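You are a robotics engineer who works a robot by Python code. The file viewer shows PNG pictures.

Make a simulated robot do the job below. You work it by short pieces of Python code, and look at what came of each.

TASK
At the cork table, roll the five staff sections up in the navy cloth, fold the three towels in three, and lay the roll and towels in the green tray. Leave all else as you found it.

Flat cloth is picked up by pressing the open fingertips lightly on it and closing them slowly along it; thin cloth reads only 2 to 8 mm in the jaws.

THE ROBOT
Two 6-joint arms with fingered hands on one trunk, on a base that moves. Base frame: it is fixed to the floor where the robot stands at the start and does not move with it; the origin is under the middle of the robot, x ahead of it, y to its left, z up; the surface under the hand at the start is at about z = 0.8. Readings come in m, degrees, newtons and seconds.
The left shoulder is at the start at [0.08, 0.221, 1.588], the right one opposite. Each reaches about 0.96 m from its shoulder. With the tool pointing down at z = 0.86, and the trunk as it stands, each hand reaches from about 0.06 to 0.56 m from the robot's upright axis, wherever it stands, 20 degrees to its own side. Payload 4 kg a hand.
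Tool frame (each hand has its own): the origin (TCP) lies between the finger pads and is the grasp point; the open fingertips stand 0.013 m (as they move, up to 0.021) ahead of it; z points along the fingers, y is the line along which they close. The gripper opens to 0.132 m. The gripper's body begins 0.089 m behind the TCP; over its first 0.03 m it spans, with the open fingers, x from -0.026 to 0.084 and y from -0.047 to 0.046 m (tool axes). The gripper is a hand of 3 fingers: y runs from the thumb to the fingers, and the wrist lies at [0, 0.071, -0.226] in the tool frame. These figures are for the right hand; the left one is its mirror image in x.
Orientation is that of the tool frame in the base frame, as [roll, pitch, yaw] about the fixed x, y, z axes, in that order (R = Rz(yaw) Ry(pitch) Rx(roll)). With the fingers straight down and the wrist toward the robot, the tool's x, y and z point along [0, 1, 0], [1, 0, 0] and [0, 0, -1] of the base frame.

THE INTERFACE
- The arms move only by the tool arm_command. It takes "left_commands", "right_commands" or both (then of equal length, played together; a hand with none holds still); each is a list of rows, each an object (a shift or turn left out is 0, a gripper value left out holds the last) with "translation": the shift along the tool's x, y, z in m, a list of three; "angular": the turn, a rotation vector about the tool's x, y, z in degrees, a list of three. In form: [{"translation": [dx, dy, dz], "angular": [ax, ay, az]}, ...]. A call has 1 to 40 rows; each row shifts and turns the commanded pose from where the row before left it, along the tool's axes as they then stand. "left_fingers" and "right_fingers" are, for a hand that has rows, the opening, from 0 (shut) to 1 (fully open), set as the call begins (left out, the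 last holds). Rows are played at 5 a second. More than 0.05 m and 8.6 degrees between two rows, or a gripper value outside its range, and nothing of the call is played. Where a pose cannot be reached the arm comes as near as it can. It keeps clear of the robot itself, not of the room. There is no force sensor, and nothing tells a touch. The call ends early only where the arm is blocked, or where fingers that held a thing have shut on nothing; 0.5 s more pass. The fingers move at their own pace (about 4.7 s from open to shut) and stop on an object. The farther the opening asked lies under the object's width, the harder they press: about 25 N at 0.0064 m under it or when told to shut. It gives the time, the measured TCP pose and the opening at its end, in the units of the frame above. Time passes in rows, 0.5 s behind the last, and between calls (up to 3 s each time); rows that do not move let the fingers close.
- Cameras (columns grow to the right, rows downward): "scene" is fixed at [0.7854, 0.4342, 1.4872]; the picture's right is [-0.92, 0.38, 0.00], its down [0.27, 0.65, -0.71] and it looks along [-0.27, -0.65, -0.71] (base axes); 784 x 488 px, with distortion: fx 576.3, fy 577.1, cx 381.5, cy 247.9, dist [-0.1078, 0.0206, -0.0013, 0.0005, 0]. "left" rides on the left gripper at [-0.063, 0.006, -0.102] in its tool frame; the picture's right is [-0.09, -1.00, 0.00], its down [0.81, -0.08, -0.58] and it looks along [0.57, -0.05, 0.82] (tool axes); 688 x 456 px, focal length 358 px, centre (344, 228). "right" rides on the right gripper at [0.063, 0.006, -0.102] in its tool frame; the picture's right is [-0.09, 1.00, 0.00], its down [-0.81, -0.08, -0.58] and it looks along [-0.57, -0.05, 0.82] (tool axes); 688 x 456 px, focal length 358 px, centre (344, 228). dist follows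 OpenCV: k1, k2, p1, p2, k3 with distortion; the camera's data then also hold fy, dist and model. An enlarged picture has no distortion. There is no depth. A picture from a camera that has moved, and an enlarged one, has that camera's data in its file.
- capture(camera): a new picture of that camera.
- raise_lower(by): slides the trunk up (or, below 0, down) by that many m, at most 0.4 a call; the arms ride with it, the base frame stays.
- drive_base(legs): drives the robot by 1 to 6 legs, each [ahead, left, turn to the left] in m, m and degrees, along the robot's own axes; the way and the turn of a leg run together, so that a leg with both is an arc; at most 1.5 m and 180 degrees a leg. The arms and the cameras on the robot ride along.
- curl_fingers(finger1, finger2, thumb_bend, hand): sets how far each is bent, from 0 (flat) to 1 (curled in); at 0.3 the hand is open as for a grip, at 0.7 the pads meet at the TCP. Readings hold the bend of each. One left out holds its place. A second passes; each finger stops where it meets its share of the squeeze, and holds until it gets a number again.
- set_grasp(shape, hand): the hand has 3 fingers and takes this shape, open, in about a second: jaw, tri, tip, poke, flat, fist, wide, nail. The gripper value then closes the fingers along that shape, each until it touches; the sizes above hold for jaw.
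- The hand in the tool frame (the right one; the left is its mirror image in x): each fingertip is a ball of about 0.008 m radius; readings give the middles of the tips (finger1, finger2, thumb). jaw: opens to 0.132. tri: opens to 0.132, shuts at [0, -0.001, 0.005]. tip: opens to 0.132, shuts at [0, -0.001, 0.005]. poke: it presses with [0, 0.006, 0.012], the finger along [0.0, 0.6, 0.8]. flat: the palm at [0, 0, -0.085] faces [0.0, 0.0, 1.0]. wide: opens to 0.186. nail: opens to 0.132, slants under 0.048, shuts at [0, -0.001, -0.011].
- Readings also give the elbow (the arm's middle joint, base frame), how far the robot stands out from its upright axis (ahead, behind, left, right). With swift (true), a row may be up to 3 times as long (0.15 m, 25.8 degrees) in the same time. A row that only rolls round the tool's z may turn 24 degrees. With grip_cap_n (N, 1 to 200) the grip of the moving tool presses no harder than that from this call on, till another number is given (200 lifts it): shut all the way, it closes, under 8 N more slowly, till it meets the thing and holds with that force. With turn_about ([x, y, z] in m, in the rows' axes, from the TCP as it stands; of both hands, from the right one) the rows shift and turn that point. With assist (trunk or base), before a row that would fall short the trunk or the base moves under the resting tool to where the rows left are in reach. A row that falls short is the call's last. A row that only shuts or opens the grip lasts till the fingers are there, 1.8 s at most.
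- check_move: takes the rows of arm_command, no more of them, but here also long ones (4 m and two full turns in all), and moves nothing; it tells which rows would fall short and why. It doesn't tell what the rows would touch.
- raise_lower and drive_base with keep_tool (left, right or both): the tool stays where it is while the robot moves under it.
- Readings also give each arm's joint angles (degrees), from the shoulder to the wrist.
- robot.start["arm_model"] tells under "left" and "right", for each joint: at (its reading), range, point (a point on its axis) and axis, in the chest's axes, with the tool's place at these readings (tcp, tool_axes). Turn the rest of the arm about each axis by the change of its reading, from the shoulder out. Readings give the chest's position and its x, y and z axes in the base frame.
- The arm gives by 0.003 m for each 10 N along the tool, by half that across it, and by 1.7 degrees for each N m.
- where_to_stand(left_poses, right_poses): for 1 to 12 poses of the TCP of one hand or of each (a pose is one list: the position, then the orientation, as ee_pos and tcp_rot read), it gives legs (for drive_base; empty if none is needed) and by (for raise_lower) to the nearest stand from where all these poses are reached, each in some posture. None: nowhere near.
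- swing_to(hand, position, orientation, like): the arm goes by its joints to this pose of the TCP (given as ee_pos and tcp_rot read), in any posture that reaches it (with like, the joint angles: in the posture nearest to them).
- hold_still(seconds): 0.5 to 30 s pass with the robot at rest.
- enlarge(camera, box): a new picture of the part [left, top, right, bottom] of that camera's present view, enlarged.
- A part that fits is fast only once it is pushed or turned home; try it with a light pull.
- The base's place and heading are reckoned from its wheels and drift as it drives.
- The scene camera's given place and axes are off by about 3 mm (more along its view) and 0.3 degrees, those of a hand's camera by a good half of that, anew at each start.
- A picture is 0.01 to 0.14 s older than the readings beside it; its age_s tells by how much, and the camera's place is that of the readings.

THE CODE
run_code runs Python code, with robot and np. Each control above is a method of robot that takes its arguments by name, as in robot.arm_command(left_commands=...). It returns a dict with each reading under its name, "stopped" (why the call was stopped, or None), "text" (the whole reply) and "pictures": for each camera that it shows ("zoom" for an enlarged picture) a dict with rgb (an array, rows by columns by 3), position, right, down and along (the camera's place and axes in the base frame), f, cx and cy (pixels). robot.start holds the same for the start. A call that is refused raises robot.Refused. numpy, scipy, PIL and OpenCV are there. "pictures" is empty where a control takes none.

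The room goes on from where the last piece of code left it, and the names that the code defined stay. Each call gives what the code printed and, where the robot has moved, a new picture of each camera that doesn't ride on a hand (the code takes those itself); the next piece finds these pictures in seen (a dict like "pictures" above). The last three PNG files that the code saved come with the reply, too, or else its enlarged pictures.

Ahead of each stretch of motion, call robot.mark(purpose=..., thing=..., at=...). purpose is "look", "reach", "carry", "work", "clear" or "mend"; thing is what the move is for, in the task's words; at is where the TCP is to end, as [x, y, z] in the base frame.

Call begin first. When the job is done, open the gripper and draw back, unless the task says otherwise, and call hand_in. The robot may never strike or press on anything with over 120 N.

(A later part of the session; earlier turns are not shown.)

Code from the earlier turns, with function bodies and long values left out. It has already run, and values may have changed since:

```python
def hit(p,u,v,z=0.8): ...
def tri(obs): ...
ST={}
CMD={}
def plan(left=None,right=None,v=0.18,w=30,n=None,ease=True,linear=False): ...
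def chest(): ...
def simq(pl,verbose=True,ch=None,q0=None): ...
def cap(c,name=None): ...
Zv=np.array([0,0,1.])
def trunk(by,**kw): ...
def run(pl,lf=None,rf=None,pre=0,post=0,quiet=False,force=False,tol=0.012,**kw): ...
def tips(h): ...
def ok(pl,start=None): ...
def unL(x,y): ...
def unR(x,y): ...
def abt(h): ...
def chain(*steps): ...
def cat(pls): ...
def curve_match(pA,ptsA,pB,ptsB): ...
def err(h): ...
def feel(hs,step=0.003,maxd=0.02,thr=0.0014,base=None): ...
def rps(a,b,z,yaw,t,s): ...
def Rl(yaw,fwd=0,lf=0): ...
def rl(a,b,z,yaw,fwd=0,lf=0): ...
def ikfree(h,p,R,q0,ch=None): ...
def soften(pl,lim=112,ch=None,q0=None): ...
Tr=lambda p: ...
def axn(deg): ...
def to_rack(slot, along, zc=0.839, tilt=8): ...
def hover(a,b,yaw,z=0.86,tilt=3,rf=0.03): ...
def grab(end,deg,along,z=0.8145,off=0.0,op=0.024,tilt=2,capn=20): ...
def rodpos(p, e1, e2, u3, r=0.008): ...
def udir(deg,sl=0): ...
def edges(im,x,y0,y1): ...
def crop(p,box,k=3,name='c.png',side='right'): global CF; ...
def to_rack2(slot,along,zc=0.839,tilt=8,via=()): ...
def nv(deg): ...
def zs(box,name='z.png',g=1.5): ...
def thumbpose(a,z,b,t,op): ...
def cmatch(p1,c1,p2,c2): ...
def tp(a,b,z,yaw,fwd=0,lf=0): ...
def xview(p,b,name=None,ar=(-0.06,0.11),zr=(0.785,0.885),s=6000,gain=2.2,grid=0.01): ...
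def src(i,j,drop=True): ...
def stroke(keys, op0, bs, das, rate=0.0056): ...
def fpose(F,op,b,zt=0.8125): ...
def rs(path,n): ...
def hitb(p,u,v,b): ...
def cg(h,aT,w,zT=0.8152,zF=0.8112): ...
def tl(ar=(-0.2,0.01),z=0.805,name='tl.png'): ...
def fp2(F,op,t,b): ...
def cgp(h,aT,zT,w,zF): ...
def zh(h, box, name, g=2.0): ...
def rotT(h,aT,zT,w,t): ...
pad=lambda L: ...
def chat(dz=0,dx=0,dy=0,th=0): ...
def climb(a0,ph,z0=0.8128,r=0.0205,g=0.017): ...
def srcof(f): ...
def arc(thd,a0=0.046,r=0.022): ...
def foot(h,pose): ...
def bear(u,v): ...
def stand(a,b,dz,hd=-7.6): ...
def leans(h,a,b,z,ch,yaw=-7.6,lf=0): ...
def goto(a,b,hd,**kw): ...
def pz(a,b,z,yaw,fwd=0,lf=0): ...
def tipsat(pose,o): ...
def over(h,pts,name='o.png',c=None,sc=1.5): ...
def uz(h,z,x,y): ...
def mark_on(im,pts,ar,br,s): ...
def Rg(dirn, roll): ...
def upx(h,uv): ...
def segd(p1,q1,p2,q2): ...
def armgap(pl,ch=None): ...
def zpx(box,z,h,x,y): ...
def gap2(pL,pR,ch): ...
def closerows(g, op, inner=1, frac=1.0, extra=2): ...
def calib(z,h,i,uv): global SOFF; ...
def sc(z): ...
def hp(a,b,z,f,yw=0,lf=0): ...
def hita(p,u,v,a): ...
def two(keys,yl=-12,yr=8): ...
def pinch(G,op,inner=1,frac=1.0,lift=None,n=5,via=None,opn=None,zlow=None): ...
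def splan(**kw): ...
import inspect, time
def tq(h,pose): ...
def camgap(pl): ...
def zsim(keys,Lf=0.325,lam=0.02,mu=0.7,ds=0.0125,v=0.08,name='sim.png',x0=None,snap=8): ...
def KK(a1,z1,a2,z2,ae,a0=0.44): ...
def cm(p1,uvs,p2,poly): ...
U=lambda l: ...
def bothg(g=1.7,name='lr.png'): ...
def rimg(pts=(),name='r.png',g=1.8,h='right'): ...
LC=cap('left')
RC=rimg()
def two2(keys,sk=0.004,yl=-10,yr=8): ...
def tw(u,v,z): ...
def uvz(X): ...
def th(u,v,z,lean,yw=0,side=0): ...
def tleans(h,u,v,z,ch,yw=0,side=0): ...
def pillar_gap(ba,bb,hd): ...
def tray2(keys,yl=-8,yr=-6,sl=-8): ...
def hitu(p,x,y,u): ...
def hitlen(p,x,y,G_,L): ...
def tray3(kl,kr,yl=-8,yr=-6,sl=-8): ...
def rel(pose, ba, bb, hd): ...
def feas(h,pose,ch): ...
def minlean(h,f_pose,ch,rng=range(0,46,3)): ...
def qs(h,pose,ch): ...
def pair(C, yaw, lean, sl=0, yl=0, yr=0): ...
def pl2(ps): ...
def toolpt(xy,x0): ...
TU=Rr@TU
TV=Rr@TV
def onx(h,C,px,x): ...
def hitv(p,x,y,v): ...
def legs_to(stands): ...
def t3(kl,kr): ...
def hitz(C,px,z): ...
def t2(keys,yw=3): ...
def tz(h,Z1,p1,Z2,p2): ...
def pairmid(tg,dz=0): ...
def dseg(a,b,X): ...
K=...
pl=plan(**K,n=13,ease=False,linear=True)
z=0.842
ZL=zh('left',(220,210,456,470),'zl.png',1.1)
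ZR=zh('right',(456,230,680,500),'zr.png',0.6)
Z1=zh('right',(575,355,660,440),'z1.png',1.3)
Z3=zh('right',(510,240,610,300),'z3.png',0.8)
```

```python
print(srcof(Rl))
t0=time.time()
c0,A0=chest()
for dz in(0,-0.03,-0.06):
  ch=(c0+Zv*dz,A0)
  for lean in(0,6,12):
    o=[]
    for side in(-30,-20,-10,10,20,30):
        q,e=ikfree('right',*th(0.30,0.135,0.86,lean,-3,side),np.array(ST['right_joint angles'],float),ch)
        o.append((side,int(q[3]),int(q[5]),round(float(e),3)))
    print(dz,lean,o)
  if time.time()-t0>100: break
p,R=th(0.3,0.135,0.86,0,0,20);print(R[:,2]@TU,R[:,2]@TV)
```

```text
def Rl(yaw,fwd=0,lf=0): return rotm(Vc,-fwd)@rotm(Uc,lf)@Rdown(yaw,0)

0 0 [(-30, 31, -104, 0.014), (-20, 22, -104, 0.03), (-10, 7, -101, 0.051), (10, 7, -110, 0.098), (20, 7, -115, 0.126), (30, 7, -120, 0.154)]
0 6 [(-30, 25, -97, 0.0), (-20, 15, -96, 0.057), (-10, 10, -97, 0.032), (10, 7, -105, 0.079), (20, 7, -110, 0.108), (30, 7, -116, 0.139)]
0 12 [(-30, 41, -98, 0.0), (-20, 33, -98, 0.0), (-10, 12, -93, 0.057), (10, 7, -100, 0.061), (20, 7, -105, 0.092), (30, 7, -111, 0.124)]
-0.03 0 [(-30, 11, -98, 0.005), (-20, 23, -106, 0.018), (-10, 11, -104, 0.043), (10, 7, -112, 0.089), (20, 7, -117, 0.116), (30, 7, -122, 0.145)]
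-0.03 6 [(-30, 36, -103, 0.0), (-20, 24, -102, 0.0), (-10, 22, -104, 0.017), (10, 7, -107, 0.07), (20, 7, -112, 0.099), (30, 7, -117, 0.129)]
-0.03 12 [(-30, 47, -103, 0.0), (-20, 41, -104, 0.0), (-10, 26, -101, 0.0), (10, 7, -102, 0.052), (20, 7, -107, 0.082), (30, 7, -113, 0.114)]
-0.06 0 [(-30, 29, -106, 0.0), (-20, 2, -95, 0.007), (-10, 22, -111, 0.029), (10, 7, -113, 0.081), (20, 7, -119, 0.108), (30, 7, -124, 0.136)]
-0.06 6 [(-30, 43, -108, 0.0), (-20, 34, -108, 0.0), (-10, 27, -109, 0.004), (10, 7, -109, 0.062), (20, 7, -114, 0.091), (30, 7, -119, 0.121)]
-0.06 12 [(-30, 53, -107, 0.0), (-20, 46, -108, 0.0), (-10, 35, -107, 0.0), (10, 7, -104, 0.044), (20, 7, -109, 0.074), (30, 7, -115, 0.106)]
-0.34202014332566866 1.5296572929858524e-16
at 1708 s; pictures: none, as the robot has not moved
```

```python
RC0=RC;Zo1,Zo3,ZRo=Z1,Z3,ZR
robot.mark(purpose='mend',thing='the white towel (top hem tucked under)',at=list(map(float,tw(0.305,0.14,0.86))))
g=th(0.305,0.138,0.888,13,-3,-20)
pl=plan(right=[g],v=0.1,w=22)
pl['left']=[CMD['left']]*len(pl['right'])
print(ok(pl),armgap(pl),camgap(pl));simq(pl)
assert ok(pl)=='OK' and armgap(pl)>0.11
run({'right':pl['right']},rf=0.034)
RC=cap('right');ZR=zh('right',(456,200,740,560),'zr.png',0.7)
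```

```text
OK 0.081 [0.119 0.114 0.109 0.105 0.103 0.102 0.103 0.104]
right n 8 maxerr 0.0001@0 qmin [   3.   50.    0.   40.  -30. -103.  -49.] qmax [  13.   51.    0.   47.   -9. -103.  -32.] maxstep 4.0 end elbow/wrist [[0.59, 0.3, 1.15], [0.79, 0.58, 1.12]]
left n 8 maxerr 0.0001@0 qmin [ -38.   44.    0.   58.   14. -104.   74.] qmax [ -38.   44.    0.   58.   14. -104.   74.] maxstep 0.0 end elbow/wrist [[0.31, 0.37, 1.11], [0.63, 0.49, 1.15]]
Traceback (most recent call last):
  File "code657", line 7, in <module>
    assert ok(pl)=='OK' and armgap(pl)>0.11
           ^^^^^^^^^^^^^^^^^^^^^^^^^^^^^^^^
AssertionError
at 1708 s; pictures: scene
```

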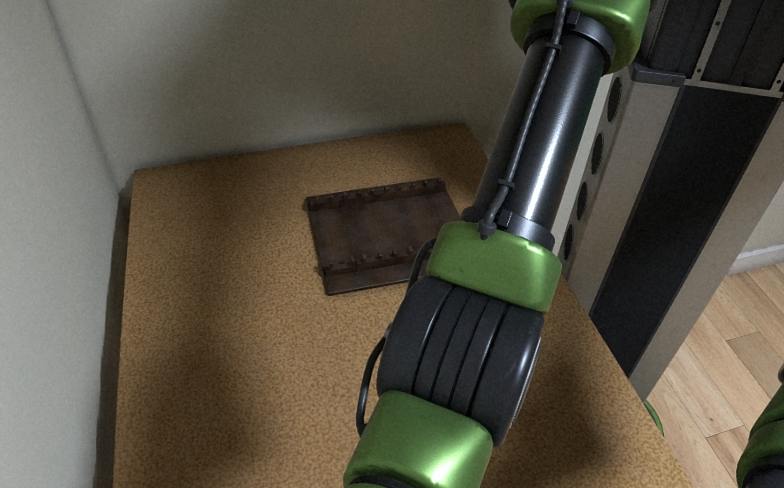

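```python
gl=th(-0.10,0.22,0.96,46,-45,0)
pl=splan(left=[gl],right=[g],v=0.14,w=30)
print(ok(pl),armgap(pl),camgap(pl));simq(pl)
assert ok(pl)=='OK' and armgap(pl)>0.12
run(pl,rf=0.034)
bothg(1.0,'lr.png');ZR=zh('right',(456,200,740,560),'zr.png',0.7)
```

```text
OK 0.173 [0.126 0.143 0.168 0.198 0.226 0.253 0.279 0.306 0.325 0.332]
left n 10 maxerr 0.0001@9 qmin [ -37.    8.    0.   60.   -2. -112.   15.] qmax [ -23.   43.    0.  117.   14. -105.   73.] maxstep 11.0 end elbow/wrist [[0.11, 0.32, 0.99], [0.36, 0.49, 1.15]]
right n 10 maxerr 0.0001@0 qmin [   3.   50.    0.   40.  -30. -103.  -49.] qmax [  13.   51.    0.   47.   -8. -103.  -32.] maxstep 3.0 end elbow/wrist [[0.59, 0.3, 1.15], [0.79, 0.58, 1.12]]
t 1711.3 stopped None base [0.1861, 0.0838, 58.0] chest z 1.3534
  left [0.456 0.601 0.961] [125.4, 2.5, 140.3] w 0.05 q [-23.4, 7.3, 0.0, 117.5, -1.7, -109.9, 15.2] err [-0.5  0.6 -2.6]
  right [0.867 0.561 0.892] [166.3, 19.5, 178.4] w 0.0344 q [2.9, 50.2, 0.0, 41.8, -30.5, -103.6, -32.8] err [-1.   1.1 -0.7]
at 1711 s; pictures: scene, lr.png, zr.png
```

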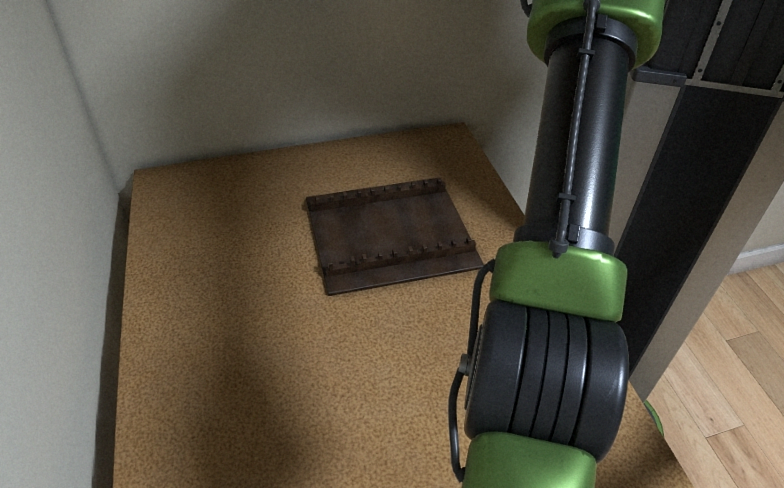

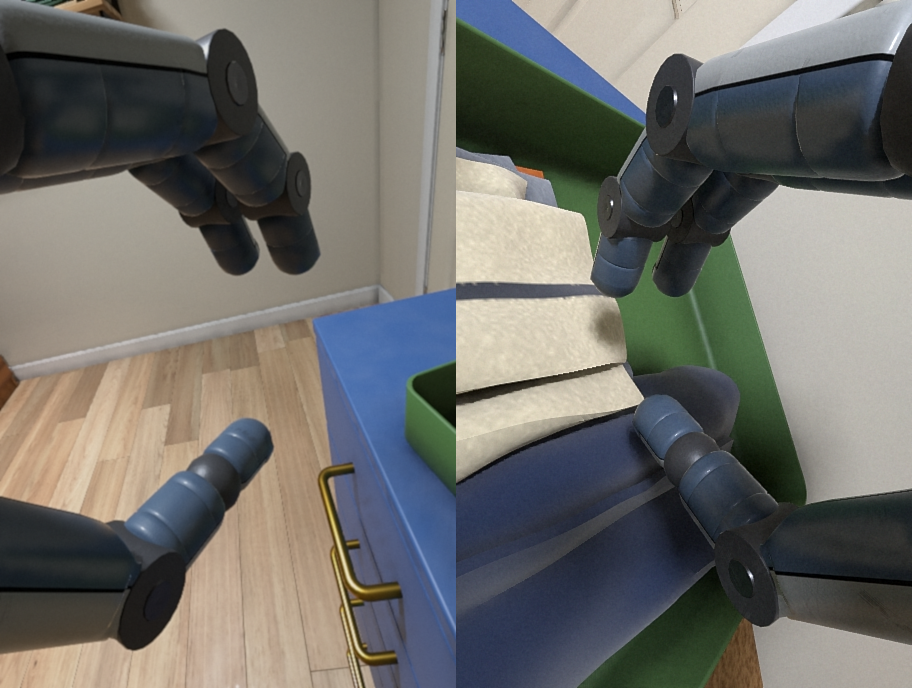

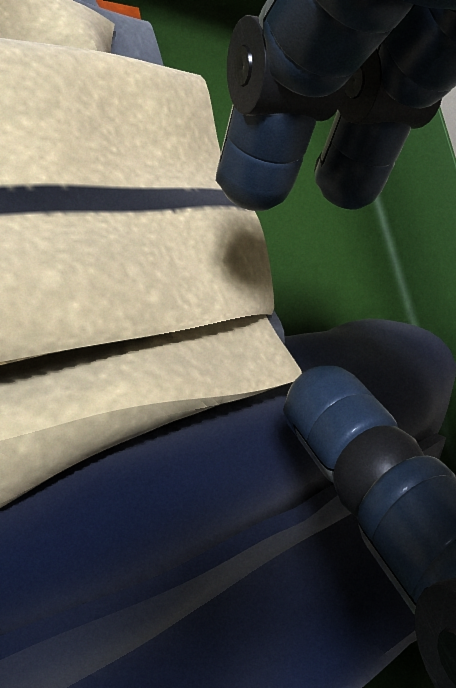

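```python
def tu(h,Z1,p1,Z2,p2):
    X,e=tri([(Z1,*uz(h,Z1,*p1)),(Z2,*uz(h,Z2,*p2))]);return uvz(X).round(3).tolist(),round(max(e),4)
print('crest corner',tu('right',Zo1,(277,294),ZR,(273,313)))
print('near fold corner',tu('right',Zo1,(341,467),ZR,(301,372)))
print('far crease corner',tu('right',Zo3,(350,362),ZR,(204,77)))
print('bottom corner',tu('right',Zo3,(201,313),ZR,(114,22)))
print('grey corner',tu('right',Zo3,(299,291),ZR,(150,20)))
print('orange corner',tu('right',Zo3,(274,268),ZR,(137,6)))
print([uvz(t).round(3).tolist() for t in tips('right')])
```

```text
crest corner ([0.33, 0.137, 0.846], 0.0001)
near fold corner ([0.326, 0.118, 0.853], 0.0006)
far crease corner ([0.334, 0.213, 0.842], 0.0001)
bottom corner ([0.328, 0.243, 0.815], 0.0001)
grey corner ([0.345, 0.25, 0.813], 0.0002)
orange corner ([0.344, 0.256, 0.81], 0.0)
[[0.294, 0.165, 0.888], [0.316, 0.163, 0.897], [0.302, 0.114, 0.882]]
at 1711 s; pictures: none, as the robot has not moved
```

```python
trunk(-0.022)
OP=0.03
g=th(0.305,0.147,0.8475,9,-3,-20)
pl=plan(right=[th(0.305,0.146,0.862,10,-3,-20),g],n=5)
print(ok(pl),[uvz(t).round(3).tolist() for t in tipsat(g,OP)]);simq(pl)
assert ok(pl)=='OK'
run(pl,rf=OP)
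RC=cap('right');Z0=zh('right',(500,220,760,500),'z0.png',0.8)
run({'right':closerows(CMD['right'],OP,-1,0.9)},rf=0,grip_cap_n=22,quiet=True)
pl=plan(right=[th(0.305,0.135,0.876,8,-3,-20)],n=4);print(ok(pl))
run(pl)
print(ST['right_fingertips'])
RC=cap('right');ZR=zh('right',(456,200,760,560),'zr.png',0.8)
```

```text
t 1712.1 stopped None base [0.1861, 0.0838, 58.0] chest z 1.3305
  left [0.456 0.601 0.939] [125.4, 2.5, 140.3] w 0.05 q [-23.4, 7.3, 0.0, 117.7, -1.8, -110.1, 15.2] err [0. 0. 0.]
  right [0.868 0.561 0.871] [166.3, 19.5, 178.4] w 0.0344 q [3.0, 50.2, 0.0, 42.2, -30.5, -103.9, -33.1] err [0. 0. 0.]
OK [[0.295, 0.171, 0.847], [0.317, 0.168, 0.855], [0.303, 0.124, 0.845]]
right n 5 maxerr 0.0053@4 qmin [   2.   52.    0.   15.  -32. -102.  -32.] qmax [  3.  62.   0.  37. -30. -94. -26.] maxstep 16.0 end elbow/wrist [[0.59, 0.31, 1.14], [0.78, 0.59, 1.08]]
t 1713.8 stopped None base [0.1861, 0.0838, 58.0] chest z 1.3297
  left [0.456 0.6   0.939] [125.4, 2.5, 140.3] w 0.05 q [-23.4, 7.4, 0.0, 117.7, -1.8, -110.2, 15.2] err [-0.3 -0.4  0.1]
  right [0.867 0.569 0.852] [170.2, 19.7, 179.2] w 0.0298 q [1.8, 61.2, 0.0, 16.9, -31.4, -95.1, -25.6] err [-0.4 -0.3 -0. ]
OK
t 1717.5 stopped None base [0.1861, 0.0838, 58.0] chest z 1.3303
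  left [0.456 0.6   0.939] [125.4, 2.5, 140.3] w 0.05 q [-23.4, 7.3, 0.0, 117.7, -1.8, -110.1, 15.2] err [-0.3 -0.5  0. ]
  right [0.868 0.557 0.88 ] [171.5, 19.7, 179.6] w 0.0 q [2.2, 54.2, 0.0, 35.5, -33.3, -105.5, -32.7] err [-0.4 -0.8 -1.1]
[[0.012, 0.0052, 0.0054], [-0.012, 0.0064, 0.005], [-0.0001, -0.0067, 0.0048]]
at 1718 s; pictures: scene, z0.png, zr.png
```

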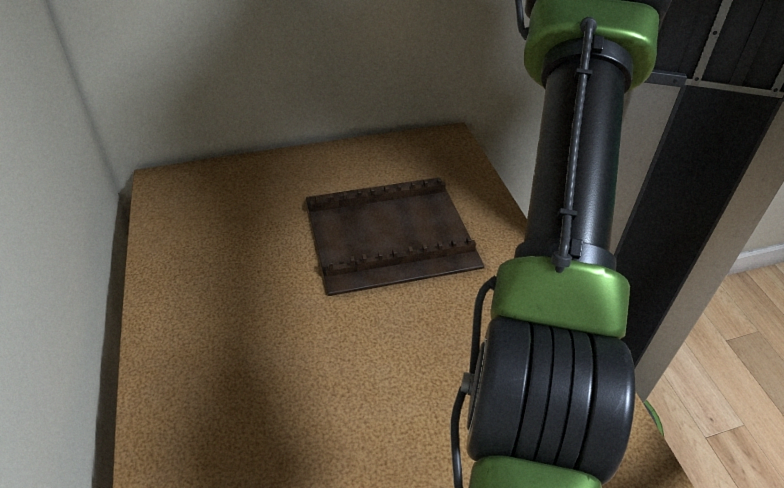

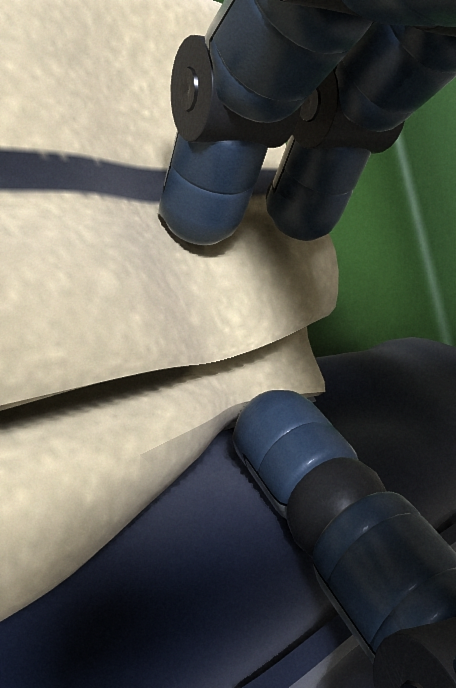

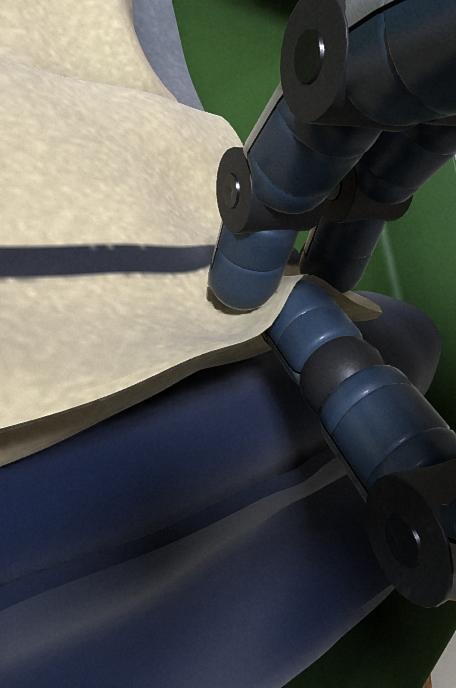

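```python
trunk(-0.02)
OP=0.036
a=plan(right=[th(0.305,0.145,0.851,9,-3,-22),th(0.305,0.158,0.847,9,-3,-24)],n=6)
sv=CMD['right'];CMD['right']=a['right'][-1]
b={'right':[th(0.305,0.158-0.5*min(OP,0.0056*k)-0.004*k/8,0.847+0.003*k/8,9,-3,-24) for k in range(1,9)]}
CMD['right']=b['right'][-1]
c=plan(right=[th(0.305,0.134,0.89,14,-3,-18)],n=4);CMD['right']=sv
print(ok(cat([a,b,c])));simq(cat([a,b,c]))
print([uvz(t).round(3).tolist() for t in tipsat(b['right'][-1],OP)])
assert ok(cat([a,b,c]))=='OK'
run(a,quiet=True)
RC=cap('right');Z0=zh('right',(500,220,760,500),'z0.png',0.9)
run(b,rf=OP,quiet=True)
RC=cap('right');Z1=zh('right',(500,220,760,500),'z1.png',0.9)
run(c)
RC=cap('right');ZR=zh('right',(456,150,760,560),'zr.png',0.8)
```

```text
t 1718.6 stopped None base [0.1861, 0.0838, 58.0] chest z 1.3102
  left [0.455 0.6   0.919] [125.3, 2.5, 140.3] w 0.05 q [-23.4, 7.3, 0.0, 117.8, -1.8, -110.2, 15.2] err [0. 0. 0.]
  right [0.868 0.556 0.86 ] [171.5, 19.7, 179.5] w 0.0 q [2.3, 54.2, 0.0, 35.5, -33.3, -105.6, -32.7] err [0. 0. 0.]
OK
right n 18 maxerr 0.9273@8 qmin [   0.   56.    0.    2. -147. -115.  -31.] qmax [ 15.  81.   0.  31. -28. -86. 172.] maxstep 186.0 end elbow/wrist [[0.68, 0.3, 1.29], [0.91, 0.54, 1.21]]
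[[0.295, 0.163, 0.849], [0.317, 0.16, 0.859], [0.303, 0.11, 0.847]]
t 1724.0 stopped None base [0.1861, 0.0838, 58.0] chest z 1.3102
  left [0.455 0.6   0.919] [125.4, 2.5, 140.3] w 0.05 q [-23.4, 7.3, 0.0, 117.8, -1.7, -110.2, 15.2] err [ 0.1  0.1 -0.3]
  right [0.869 0.557 0.894] [165.7, 17.6, 178.6] w 0.0369 q [4.0, 49.9, 0.0, 50.5, -30.1, -110.6, -38.7] err [ 0.5  0.4 -0.3]
at 1724 s; pictures: scene, z0.png, z1.png, zr.png
```

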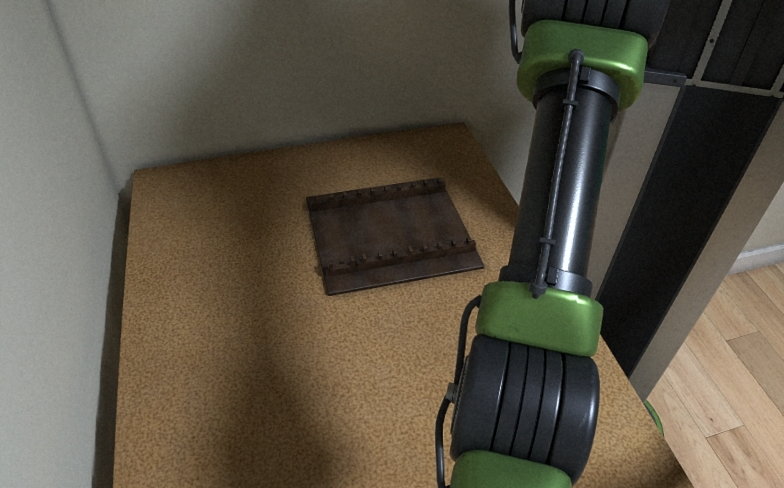

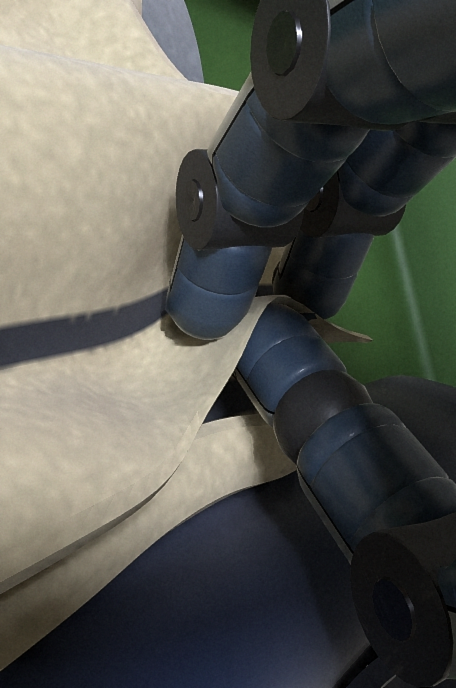

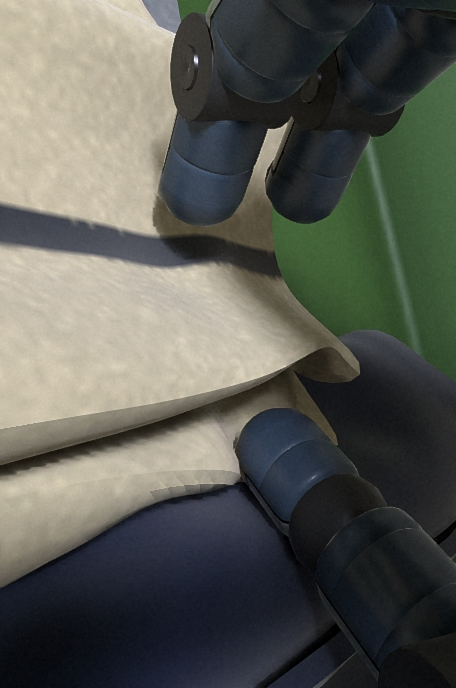

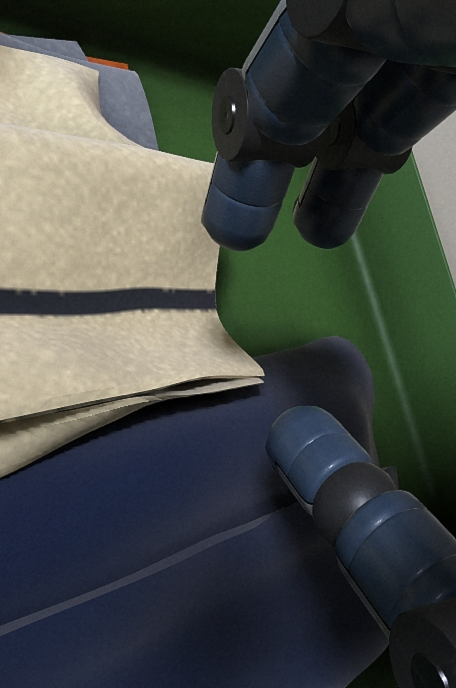

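```python
def hz(h,Z_,p,z): return uvz(hit(Z_,*uz(h,Z_,*p),z)).round(3).tolist()
for z in(0.835,0.85): print(z,[hz('right',ZR,p,z) for p in[(215,298),(262,377),(262,383),(0,301),(0,418),(0,475),(210,162),(0,125),(98,72)]])
Z1=zh('right',(560,370,660,440),'z1.png',1.2);Z2=zh('right',(456,380,570,470),'z2.png',1.4)
```

```text
0.835 [[0.331, 0.155, 0.835], [0.342, 0.125, 0.835], [0.341, 0.123, 0.835], [0.267, 0.16, 0.835], [0.261, 0.133, 0.835], [0.258, 0.121, 0.835], [0.347, 0.204, 0.835], [0.278, 0.207, 0.835], [0.312, 0.23, 0.835]]
0.85 [[0.318, 0.151, 0.85], [0.327, 0.125, 0.85], [0.327, 0.123, 0.85], [0.261, 0.156, 0.85], [0.256, 0.132, 0.85], [0.253, 0.122, 0.85], [0.332, 0.196, 0.85], [0.271, 0.198, 0.85], [0.301, 0.218, 0.85]]
at 1724 s; pictures: z1.png, z2.png
```

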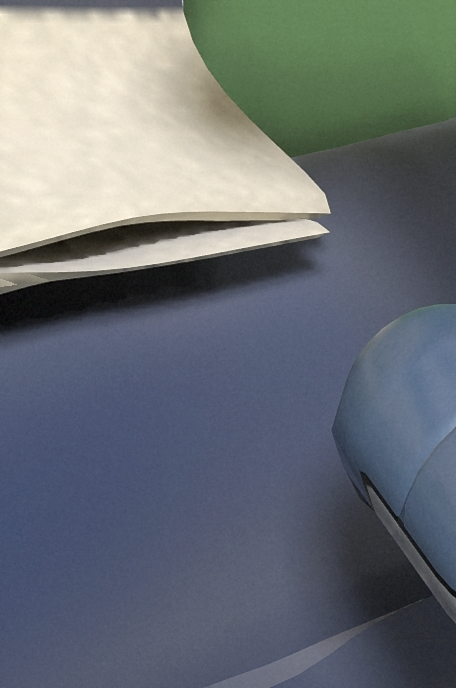

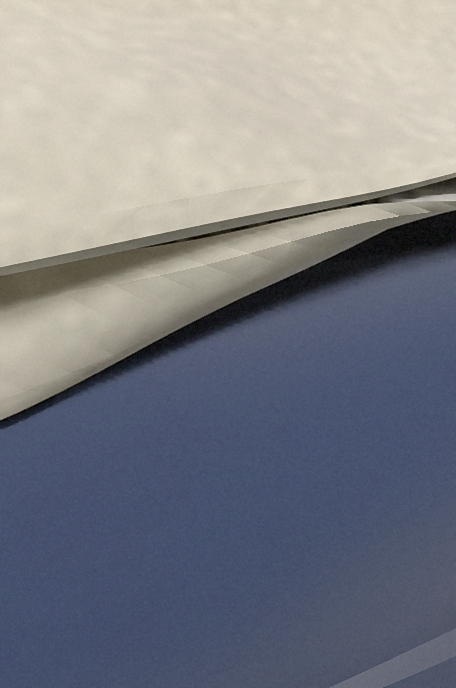

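```python
Zp1,Zp2,ZRp=Z1,Z2,ZR
robot.mark(purpose='mend',thing='the white towel (top hem tucked under)',at=list(map(float,tw(0.19,0.14,0.86))))
gl=th(0.07,0.125,0.895,16,-3,-18);gr=th(0.29,0.128,0.882,10,-3,-16)
pl=splan(left=[th(0.0,0.16,0.935,30,-20,-10),gl],right=[th(0.298,0.131,0.887,12,-3,-17),gr],v=0.14,w=30,lim=113)
print(ok(pl),armgap(pl),camgap(pl));simq(pl)
print([uvz(t).round(3).tolist() for t in tipsat(pl['left'][-1],0.03)],min(t[2] for p in pl['left'] for t in tipsat(p,0.05)))
```

```text
OK 0.14 [0.323 0.307 0.286 0.265 0.244 0.222 0.199 0.172 0.141 0.123 0.117]
left n 11 maxerr 0.0001@10 qmin [ -32.    9.    0.   74.   -1. -113.   17.] qmax [ -24.   37.    0.  116.   30. -106.   68.] maxstep 10.0 end elbow/wrist [[0.27, 0.38, 1.03], [0.57, 0.53, 1.13]]
right n 11 maxerr 0.0001@0 qmin [   3.   51.    0.   46.  -31. -112.  -39.] qmax [   4.   51.    0.   49.  -30. -110.  -38.] maxstep 0.0 end elbow/wrist [[0.59, 0.3, 1.11], [0.79, 0.58, 1.11]]
[[0.06, 0.149, 0.898], [0.083, 0.145, 0.905], [0.069, 0.103, 0.89]] 0.8868181814578262
at 1724 s; pictures: scene
```

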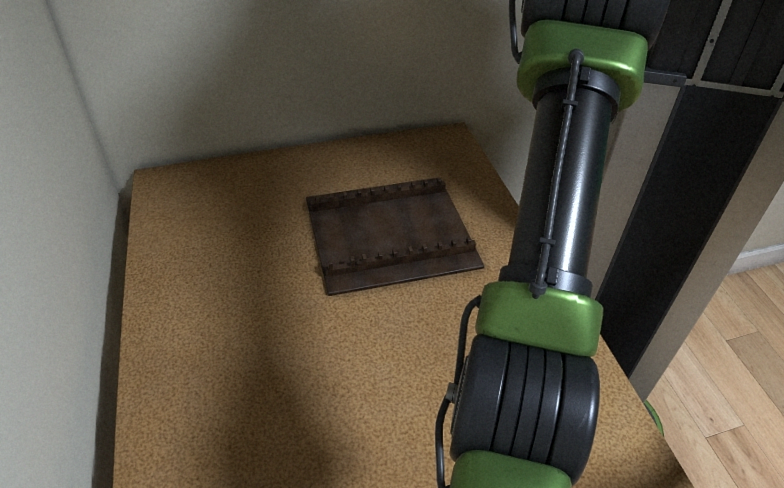

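```python
ZLo=ZL
run(pl,0.03,0.03)
bothg(1.0,'lr.png');ZL=zh('left',(200,220,456,500),'zl.png',1.1);ZR=zh('right',(456,200,740,520),'zr.png',0.8)
```

```text
t 1727.0 stopped None base [0.1861, 0.0838, 58.0] chest z 1.3102
  left [0.636 0.524 0.898] [163.0, 16.9, 177.4] w 0.0304 q [-32.3, 36.7, 0.0, 75.6, 29.4, -106.6, 68.1] err [ 0.6  0.7 -1.1]
  right [0.855 0.55  0.886] [169.5, 15.7, 179.8] w 0.0283 q [3.1, 50.2, 0.0, 48.7, -31.1, -113.2, -39.6] err [ 0.7  0.7 -0.7]
at 1727 s; pictures: scene, lr.png, zl.png, zr.png
```

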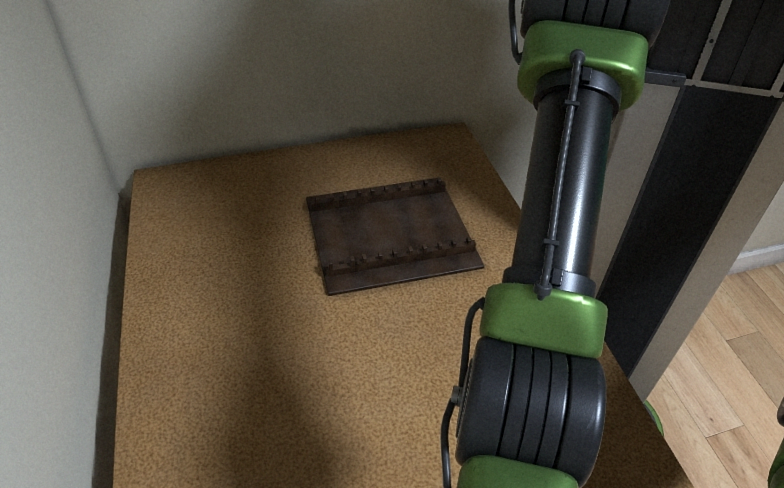

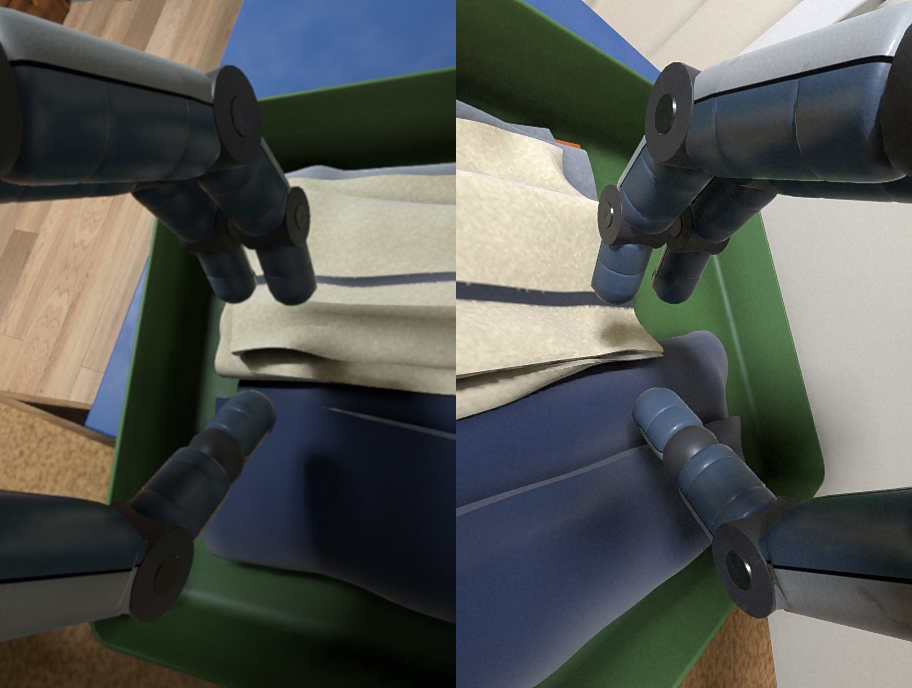

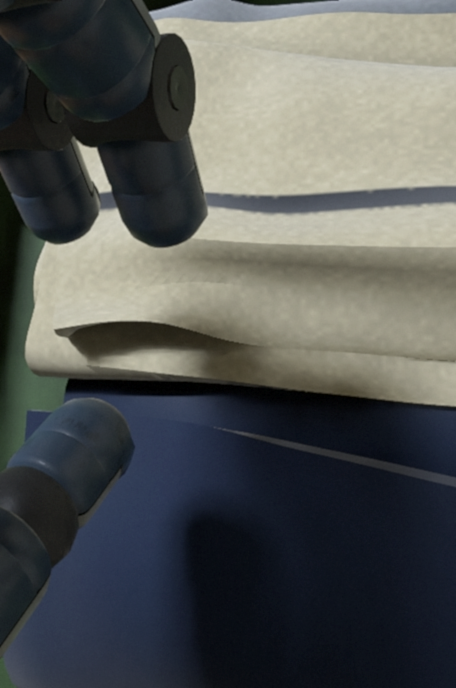

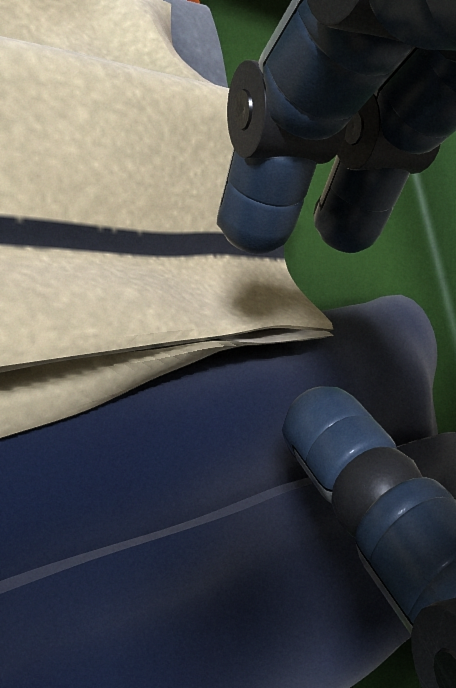

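```python
print('R crest corner',tu('right',Zp1,(330,212),ZR,(333,329)))
print('R fold corner',tu('right',Zp1,(329,233),ZR,(333,335)))
print('R stripe end',tu('right',ZRp,(215,308),ZR,(286,258)))
print('R kink',tu('right',ZRp,(148,398),ZR,(220,343)))
print('L corner',tu('left',ZLo,(56,411),ZL,(55,331)),tu('left',ZLo,(92,444),ZL,(68,338)))
print('L near corner',tu('left',ZLo,(46,465),ZL,(27,365)))
print('L roll corner',hz('left',ZL,(27,410),0.835))
for z in(0.84,0.855):
    print(z,'L',[hz('left',ZL,p,z) for p in[(140,322),(260,346),(455,362),(260,205),(455,196),(260,241),(260,385),(455,405),(260,52),(455,68),(260,25),(455,15)]])
    print(z,'R',[hz('right',ZR,p,z) for p in[(0,368),(110,352),(220,337),(0,438),(110,398),(0,232),(110,238)]])
```

```text
R crest corner ([0.337, 0.125, 0.842], 0.0002)
R fold corner ([0.333, 0.123, 0.845], 0.0001)
R stripe end ([0.327, 0.15, 0.838], 0.0002)
R kink ([0.297, 0.129, 0.837], 0.0)
L corner ([0.06, 0.125, 0.886], 0.0015) ([0.052, 0.132, 0.845], 0.0006)
L near corner ([0.043, 0.123, 0.851], 0.0007)
L roll corner [0.039, 0.111, 0.835]
0.84 L [[0.07, 0.138, 0.84], [0.102, 0.132, 0.84], [0.147, 0.13, 0.84], [0.101, 0.172, 0.84], [0.148, 0.173, 0.84], [0.101, 0.161, 0.84], [0.102, 0.122, 0.84], [0.146, 0.12, 0.84], [0.1, 0.22, 0.84], [0.15, 0.21, 0.84], [0.1, 0.229, 0.84], [0.151, 0.227, 0.84]]
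0.84 R [[0.242, 0.133, 0.84], [0.265, 0.132, 0.84], [0.295, 0.13, 0.84], [0.24, 0.12, 0.84], [0.262, 0.122, 0.84], [0.248, 0.16, 0.84], [0.271, 0.158, 0.84]]
0.855 L [[0.073, 0.134, 0.855], [0.102, 0.129, 0.855], [0.142, 0.127, 0.855], [0.101, 0.165, 0.855], [0.144, 0.167, 0.855], [0.101, 0.156, 0.855], [0.102, 0.12, 0.855], [0.142, 0.118, 0.855], [0.1, 0.209, 0.855], [0.145, 0.2, 0.855], [0.1, 0.218, 0.855], [0.146, 0.215, 0.855]]
0.855 R [[0.238, 0.132, 0.855], [0.257, 0.131, 0.855], [0.284, 0.129, 0.855], [0.235, 0.12, 0.855], [0.255, 0.122, 0.855], [0.243, 0.156, 0.855], [0.263, 0.154, 0.855]]
at 1727 s; pictures: none, as the robot has not moved
```

```python
OP=0.03
steps=[dict(right=[th(0.288,0.16,0.866,16,-3,-22),th(0.288,0.165,0.851,16,-3,-22)],n=5),
       dict(right=[th(0.288,0.186,0.85,17,-3,-23)],n=4),
       dict(right=[th(0.288,0.18,0.866,16,-3,-22),th(0.29,0.153,0.866,11,-3,-21)],left=[th(0.069,0.133,0.882,13,-3,-20),th(0.068,0.141,0.868,10,-3,-22)],n=6)]
pl=cat(chain(*steps));print(ok(pl),armgap(pl),camgap(pl).min());simq(pl)
assert ok(pl)=='OK' and armgap(pl)>0.115
run(pl,lf=0.024)
bothg(1.0,'lr.png');ZL=zh('left',(180,220,436,500),'zl.png',1.1);ZR=zh('right',(480,220,760,520),'zr.png',0.8)
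```

```text
right hand would fall short: row 4, 5, 7, 8 (row 4: the arm would meet the other arm; short by 0.011 m and 1.0 degrees; another posture of the arm reaches the last pose; with assist the robot looks for a place from which the rows are in reach) 0.105 0.118
left n 15 maxerr 0.0001@13 qmin [ -32.   36.    0.   71.   30. -106.   62.] qmax [ -28.   37.    0.   75.   37. -102.   68.] maxstep 2.0 end elbow/wrist [[0.25, 0.4, 1.03], [0.55, 0.57, 1.09]]
right n 15 maxerr 0.0002@0 qmin [  -1.   49.    0.   34.  -32. -112.  -38.] qmax [  3.  54.   0.  47. -29. -98. -24.] maxstep 4.0 end elbow/wrist [[0.58, 0.31, 1.11], [0.77, 0.6, 1.09]]
Traceback (most recent call last):
  File "code666", line 6, in <module>
    assert ok(pl)=='OK' and armgap(pl)>0.115
           ^^^^^^^^^^^^^^^^^^^^^^^^^^^^^^^^^
AssertionError
at 1727 s; pictures: scene
```

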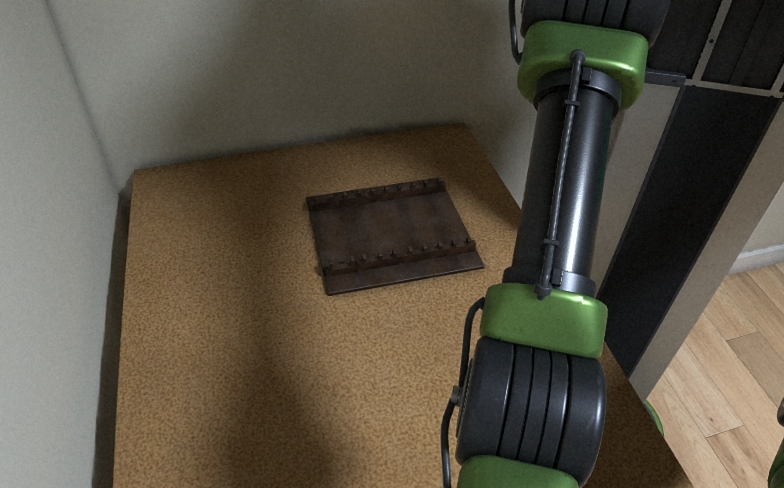

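```python
def thumbat(u,v,z,lean,side,op):
    p,R=th(u,v,z,lean,-3,side);t=tipsat((p,R),op)[2];return (p+tw(u,v,z)-t,R)
steps=[dict(right=[thumbat(0.29,0.135,0.862,18,-14,OP),thumbat(0.29,0.142,0.8445,22,-14,OP)],left=[th(0.069,0.133,0.885,13,-3,-23),th(0.068,0.141,0.872,10,-3,-26)],n=6),
       dict(right=[thumbat(0.29,0.163,0.8435,25,-14,OP)],n=4),
       dict(right=[thumbat(0.29,0.158,0.859,22,-15,OP),th(0.292,0.153,0.866,11,-3,-19)],n=6)]
pl=cat(chain(*steps));print(ok(pl),armgap(pl),camgap(pl).min());simq(pl)
assert ok(pl)=='OK' and armgap(pl)>0.115
run(pl,lf=0.024)
bothg(1.0,'lr.png');ZL=zh('left',(180,220,436,500),'zl.png',1.1);ZR=zh('right',(480,220,760,520),'zr.png',0.8)
```

```text
OK 0.142 0.119
left n 16 maxerr 0.0002@1 qmin [ -32.   34.    0.   74.   30. -106.   60.] qmax [ -27.   37.    0.   76.   38. -101.   68.] maxstep 2.0 end elbow/wrist [[0.24, 0.4, 1.02], [0.53, 0.57, 1.09]]
right n 16 maxerr 0.0001@8 qmin [   1.   49.    0.   37.  -31. -112.  -39.] qmax [  4.  55.   0.  46. -18. -98. -32.] maxstep 3.0 end elbow/wrist [[0.59, 0.31, 1.12], [0.78, 0.6, 1.09]]
t 1730.8 stopped None base [0.1861, 0.0838, 58.0] chest z 1.3102
  left [0.631 0.541 0.876] [168.6, 25.3, 178.0] w 0.0238 q [-27.2, 33.1, 0.0, 75.6, 38.2, -101.4, 60.8] err [ 0.1  0.9 -0.7]
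  right [0.854 0.575 0.87 ] [168.6, 18.7, 179.2] w 0.0283 q [1.1, 53.5, 0.0, 39.3, -31.1, -106.9, -33.0] err [ 0.4  0.8 -0.4]
at 1731 s; pictures: scene, lr.png, zl.png, zr.png
```

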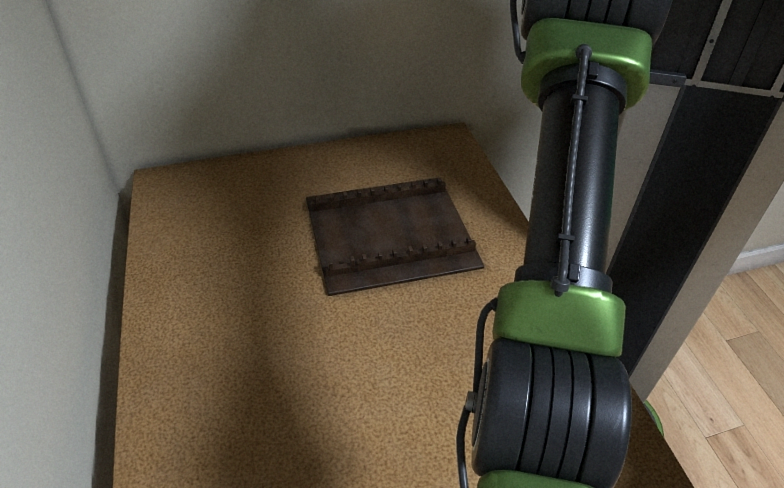

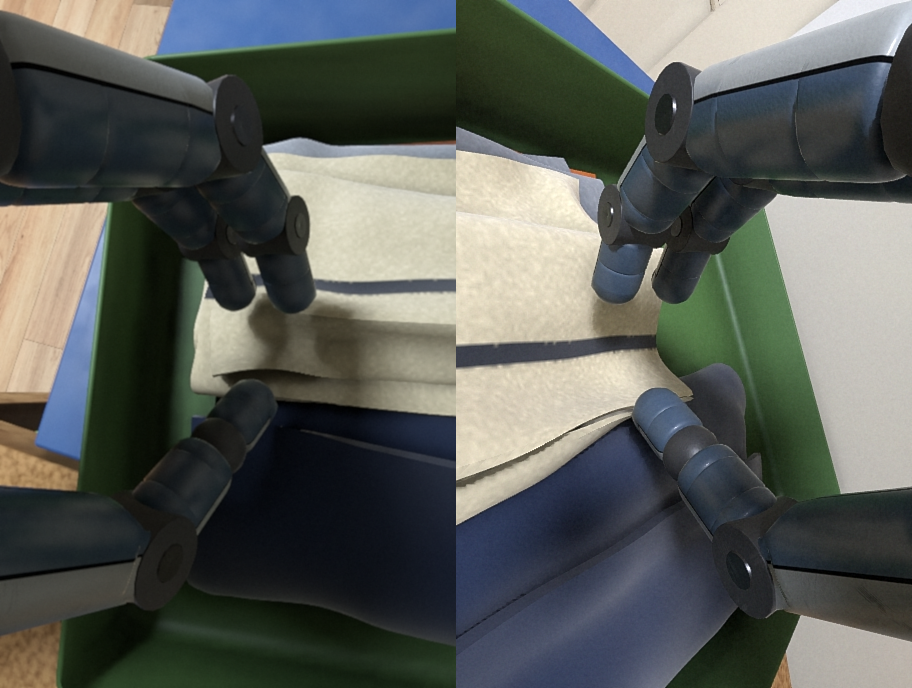

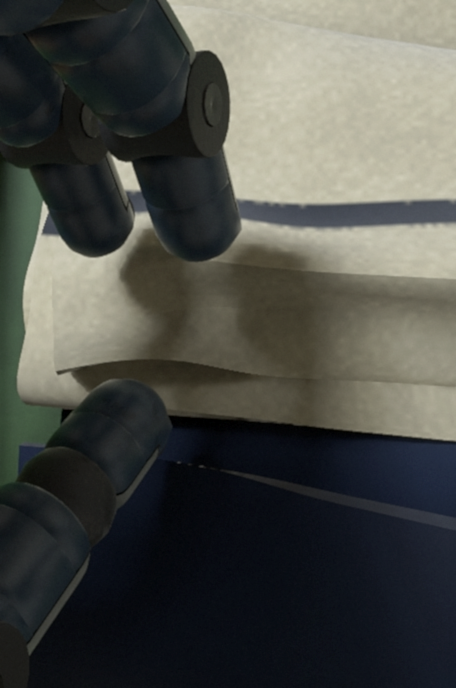

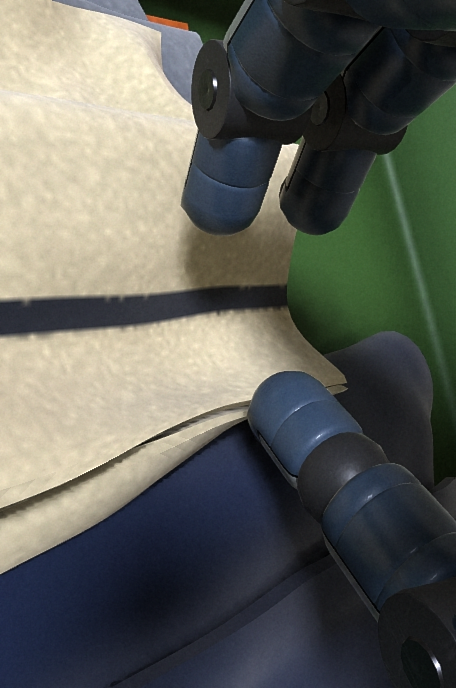

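```python
steps=[dict(right=[thumbat(0.292,0.112,0.858,14,-16,OP),thumbat(0.292,0.112,0.846,16,-15,OP)],n=4),
       dict(right=[thumbat(0.292,0.13,0.84,20,-14,OP),thumbat(0.292,0.148,0.832,24,-14,OP)],n=6),
       dict(right=[thumbat(0.292,0.144,0.85,21,-15,OP),th(0.292,0.153,0.864,11,-3,-19)],n=5)]
pl=cat(chain(*steps));pl['left']=[CMD['left']]*len(pl['right']);print(ok(pl),armgap(pl),camgap(pl).min());simq(pl)
assert ok(pl)=='OK' and armgap(pl)>0.115
run({'right':pl['right']})
bothg(1.0,'lr.png');ZR=zh('right',(480,220,760,520),'zr.png',0.8)
```

```text
OK 0.173 0.132
right n 15 maxerr 0.0002@8 qmin [   1.   48.    0.   36.  -31. -108.  -37.] qmax [  5.  55.   0.  47. -19. -99. -32.] maxstep 6.0 end elbow/wrist [[0.59, 0.31, 1.12], [0.78, 0.6, 1.09]]
left n 15 maxerr 0.0001@0 qmin [ -27.   34.    0.   74.   38. -101.   60.] qmax [ -27.   34.    0.   74.   38. -101.   60.] maxstep 0.0 end elbow/wrist [[0.24, 0.4, 1.02], [0.53, 0.57, 1.09]]
t 1734.4 stopped None base [0.1861, 0.0838, 58.0] chest z 1.3102
  left [0.631 0.541 0.876] [168.6, 25.3, 178.0] w 0.0238 q [-27.2, 33.1, 0.0, 75.6, 38.2, -101.4, 60.8] err [ 0.1  0.8 -0.7]
  right [0.854 0.575 0.868] [168.4, 18.3, 179.2] w 0.0285 q [1.2, 53.6, 0.0, 38.7, -30.7, -106.5, -32.9] err [ 0.3  1.2 -0.3]
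at 1735 s; pictures: scene, lr.png, zr.png
```

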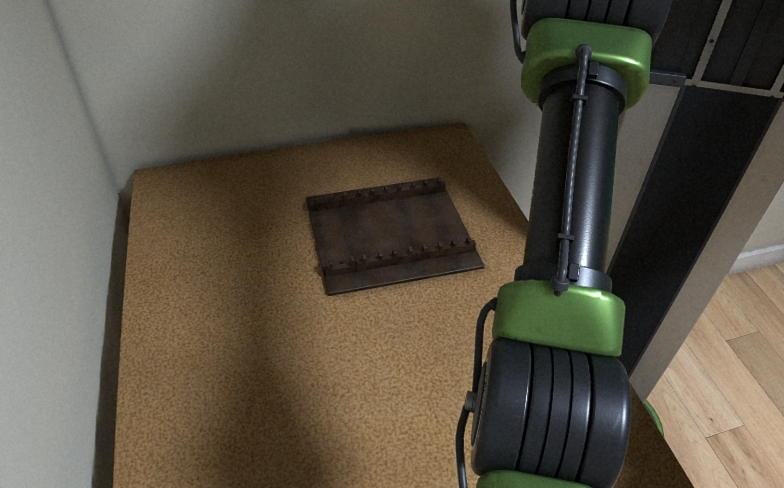

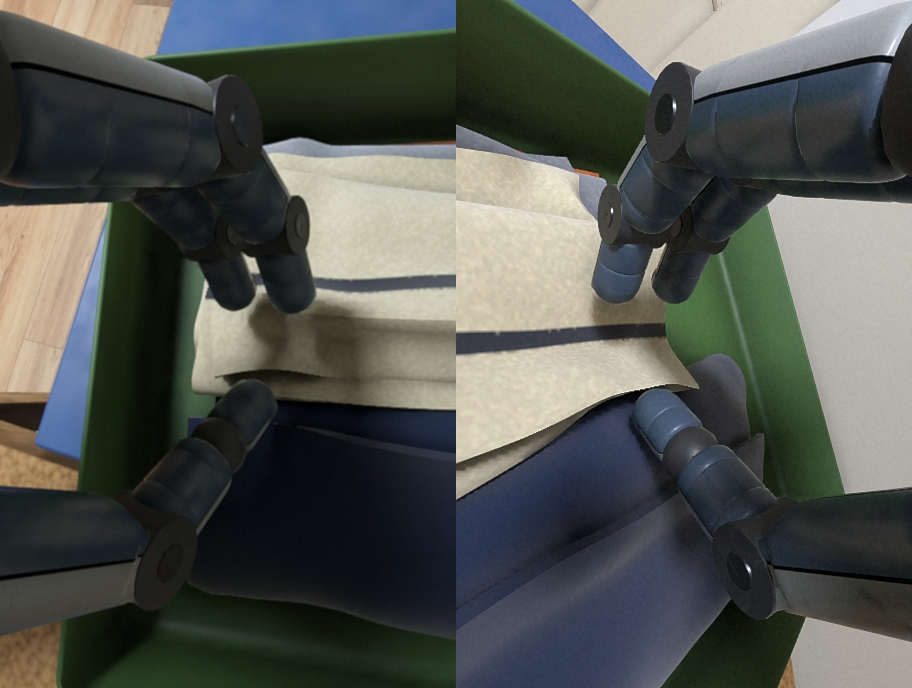

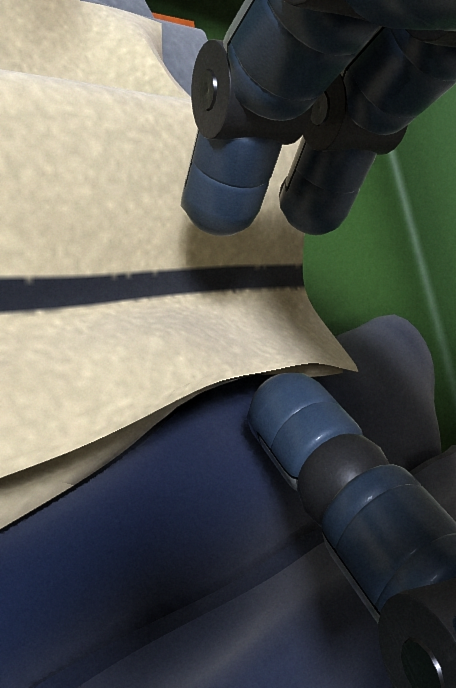

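```python
trunk(-0.014)
G={'left':th(0.068,0.143,0.8455,8,-3,-24),'right':th(0.29,0.151,0.843,8,-3,-21)}
pl=plan(left=[G['left']],right=[G['right']],n=4)
print(ok(pl),armgap(pl),[uvz(t).round(3).tolist() for h,o in(('left',0.024),('right',0.03)) for t in tipsat(G[h],o)]);simq(pl)
assert ok(pl)=='OK' and armgap(pl)>0.115
run(pl)
bothg(1.0,'lr0.png')
```

```text
t 1737.2 stopped None base [0.1861, 0.0838, 58.0] chest z 1.2967
  left [0.631 0.541 0.862] [168.6, 25.3, 178.0] w 0.0238 q [-27.2, 33.1, 0.0, 75.6, 38.2, -101.4, 60.8] err [0. 0. 0.]
  right [0.854 0.575 0.855] [168.4, 18.3, 179.2] w 0.0285 q [1.3, 53.6, 0.0, 38.8, -30.7, -106.5, -32.9] err [0. 0. 0.]
OK 0.169 [[0.058, 0.164, 0.843], [0.08, 0.162, 0.853], [0.067, 0.123, 0.844], [0.28, 0.175, 0.842], [0.302, 0.173, 0.85], [0.288, 0.128, 0.841]]
left n 4 maxerr 0.0001@0 qmin [ -27.   34.    0.   70.   38. -101.   60.] qmax [ -27.   35.    0.   74.   39. -101.   60.] maxstep 2.0 end elbow/wrist [[0.25, 0.4, 1.01], [0.54, 0.58, 1.06]]
right n 4 maxerr 0.0002@2 qmin [   0.   55.    0.   31.  -33. -105.  -32.] qmax [   1.   56.    0.   35.  -31. -104.  -29.] maxstep 2.0 end elbow/wrist [[0.59, 0.32, 1.12], [0.77, 0.61, 1.07]]
t 1738.5 stopped None base [0.1861, 0.0838, 58.0] chest z 1.2968
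  left [0.632 0.542 0.85 ] [171.2, 23.9, 179.0] w 0.0238 q [-26.7, 34.5, 0.0, 71.3, 39.4, -101.3, 60.4] err [ 0.3 -0.  -0. ]
  right [0.852 0.572 0.848] [171.4, 21.0, 179.7] w 0.0285 q [0.0, 54.3, 0.0, 35.3, -33.8, -106.0, -30.4] err [-0.1 -0.2  0.1]
at 1739 s; pictures: scene, lr0.png
```

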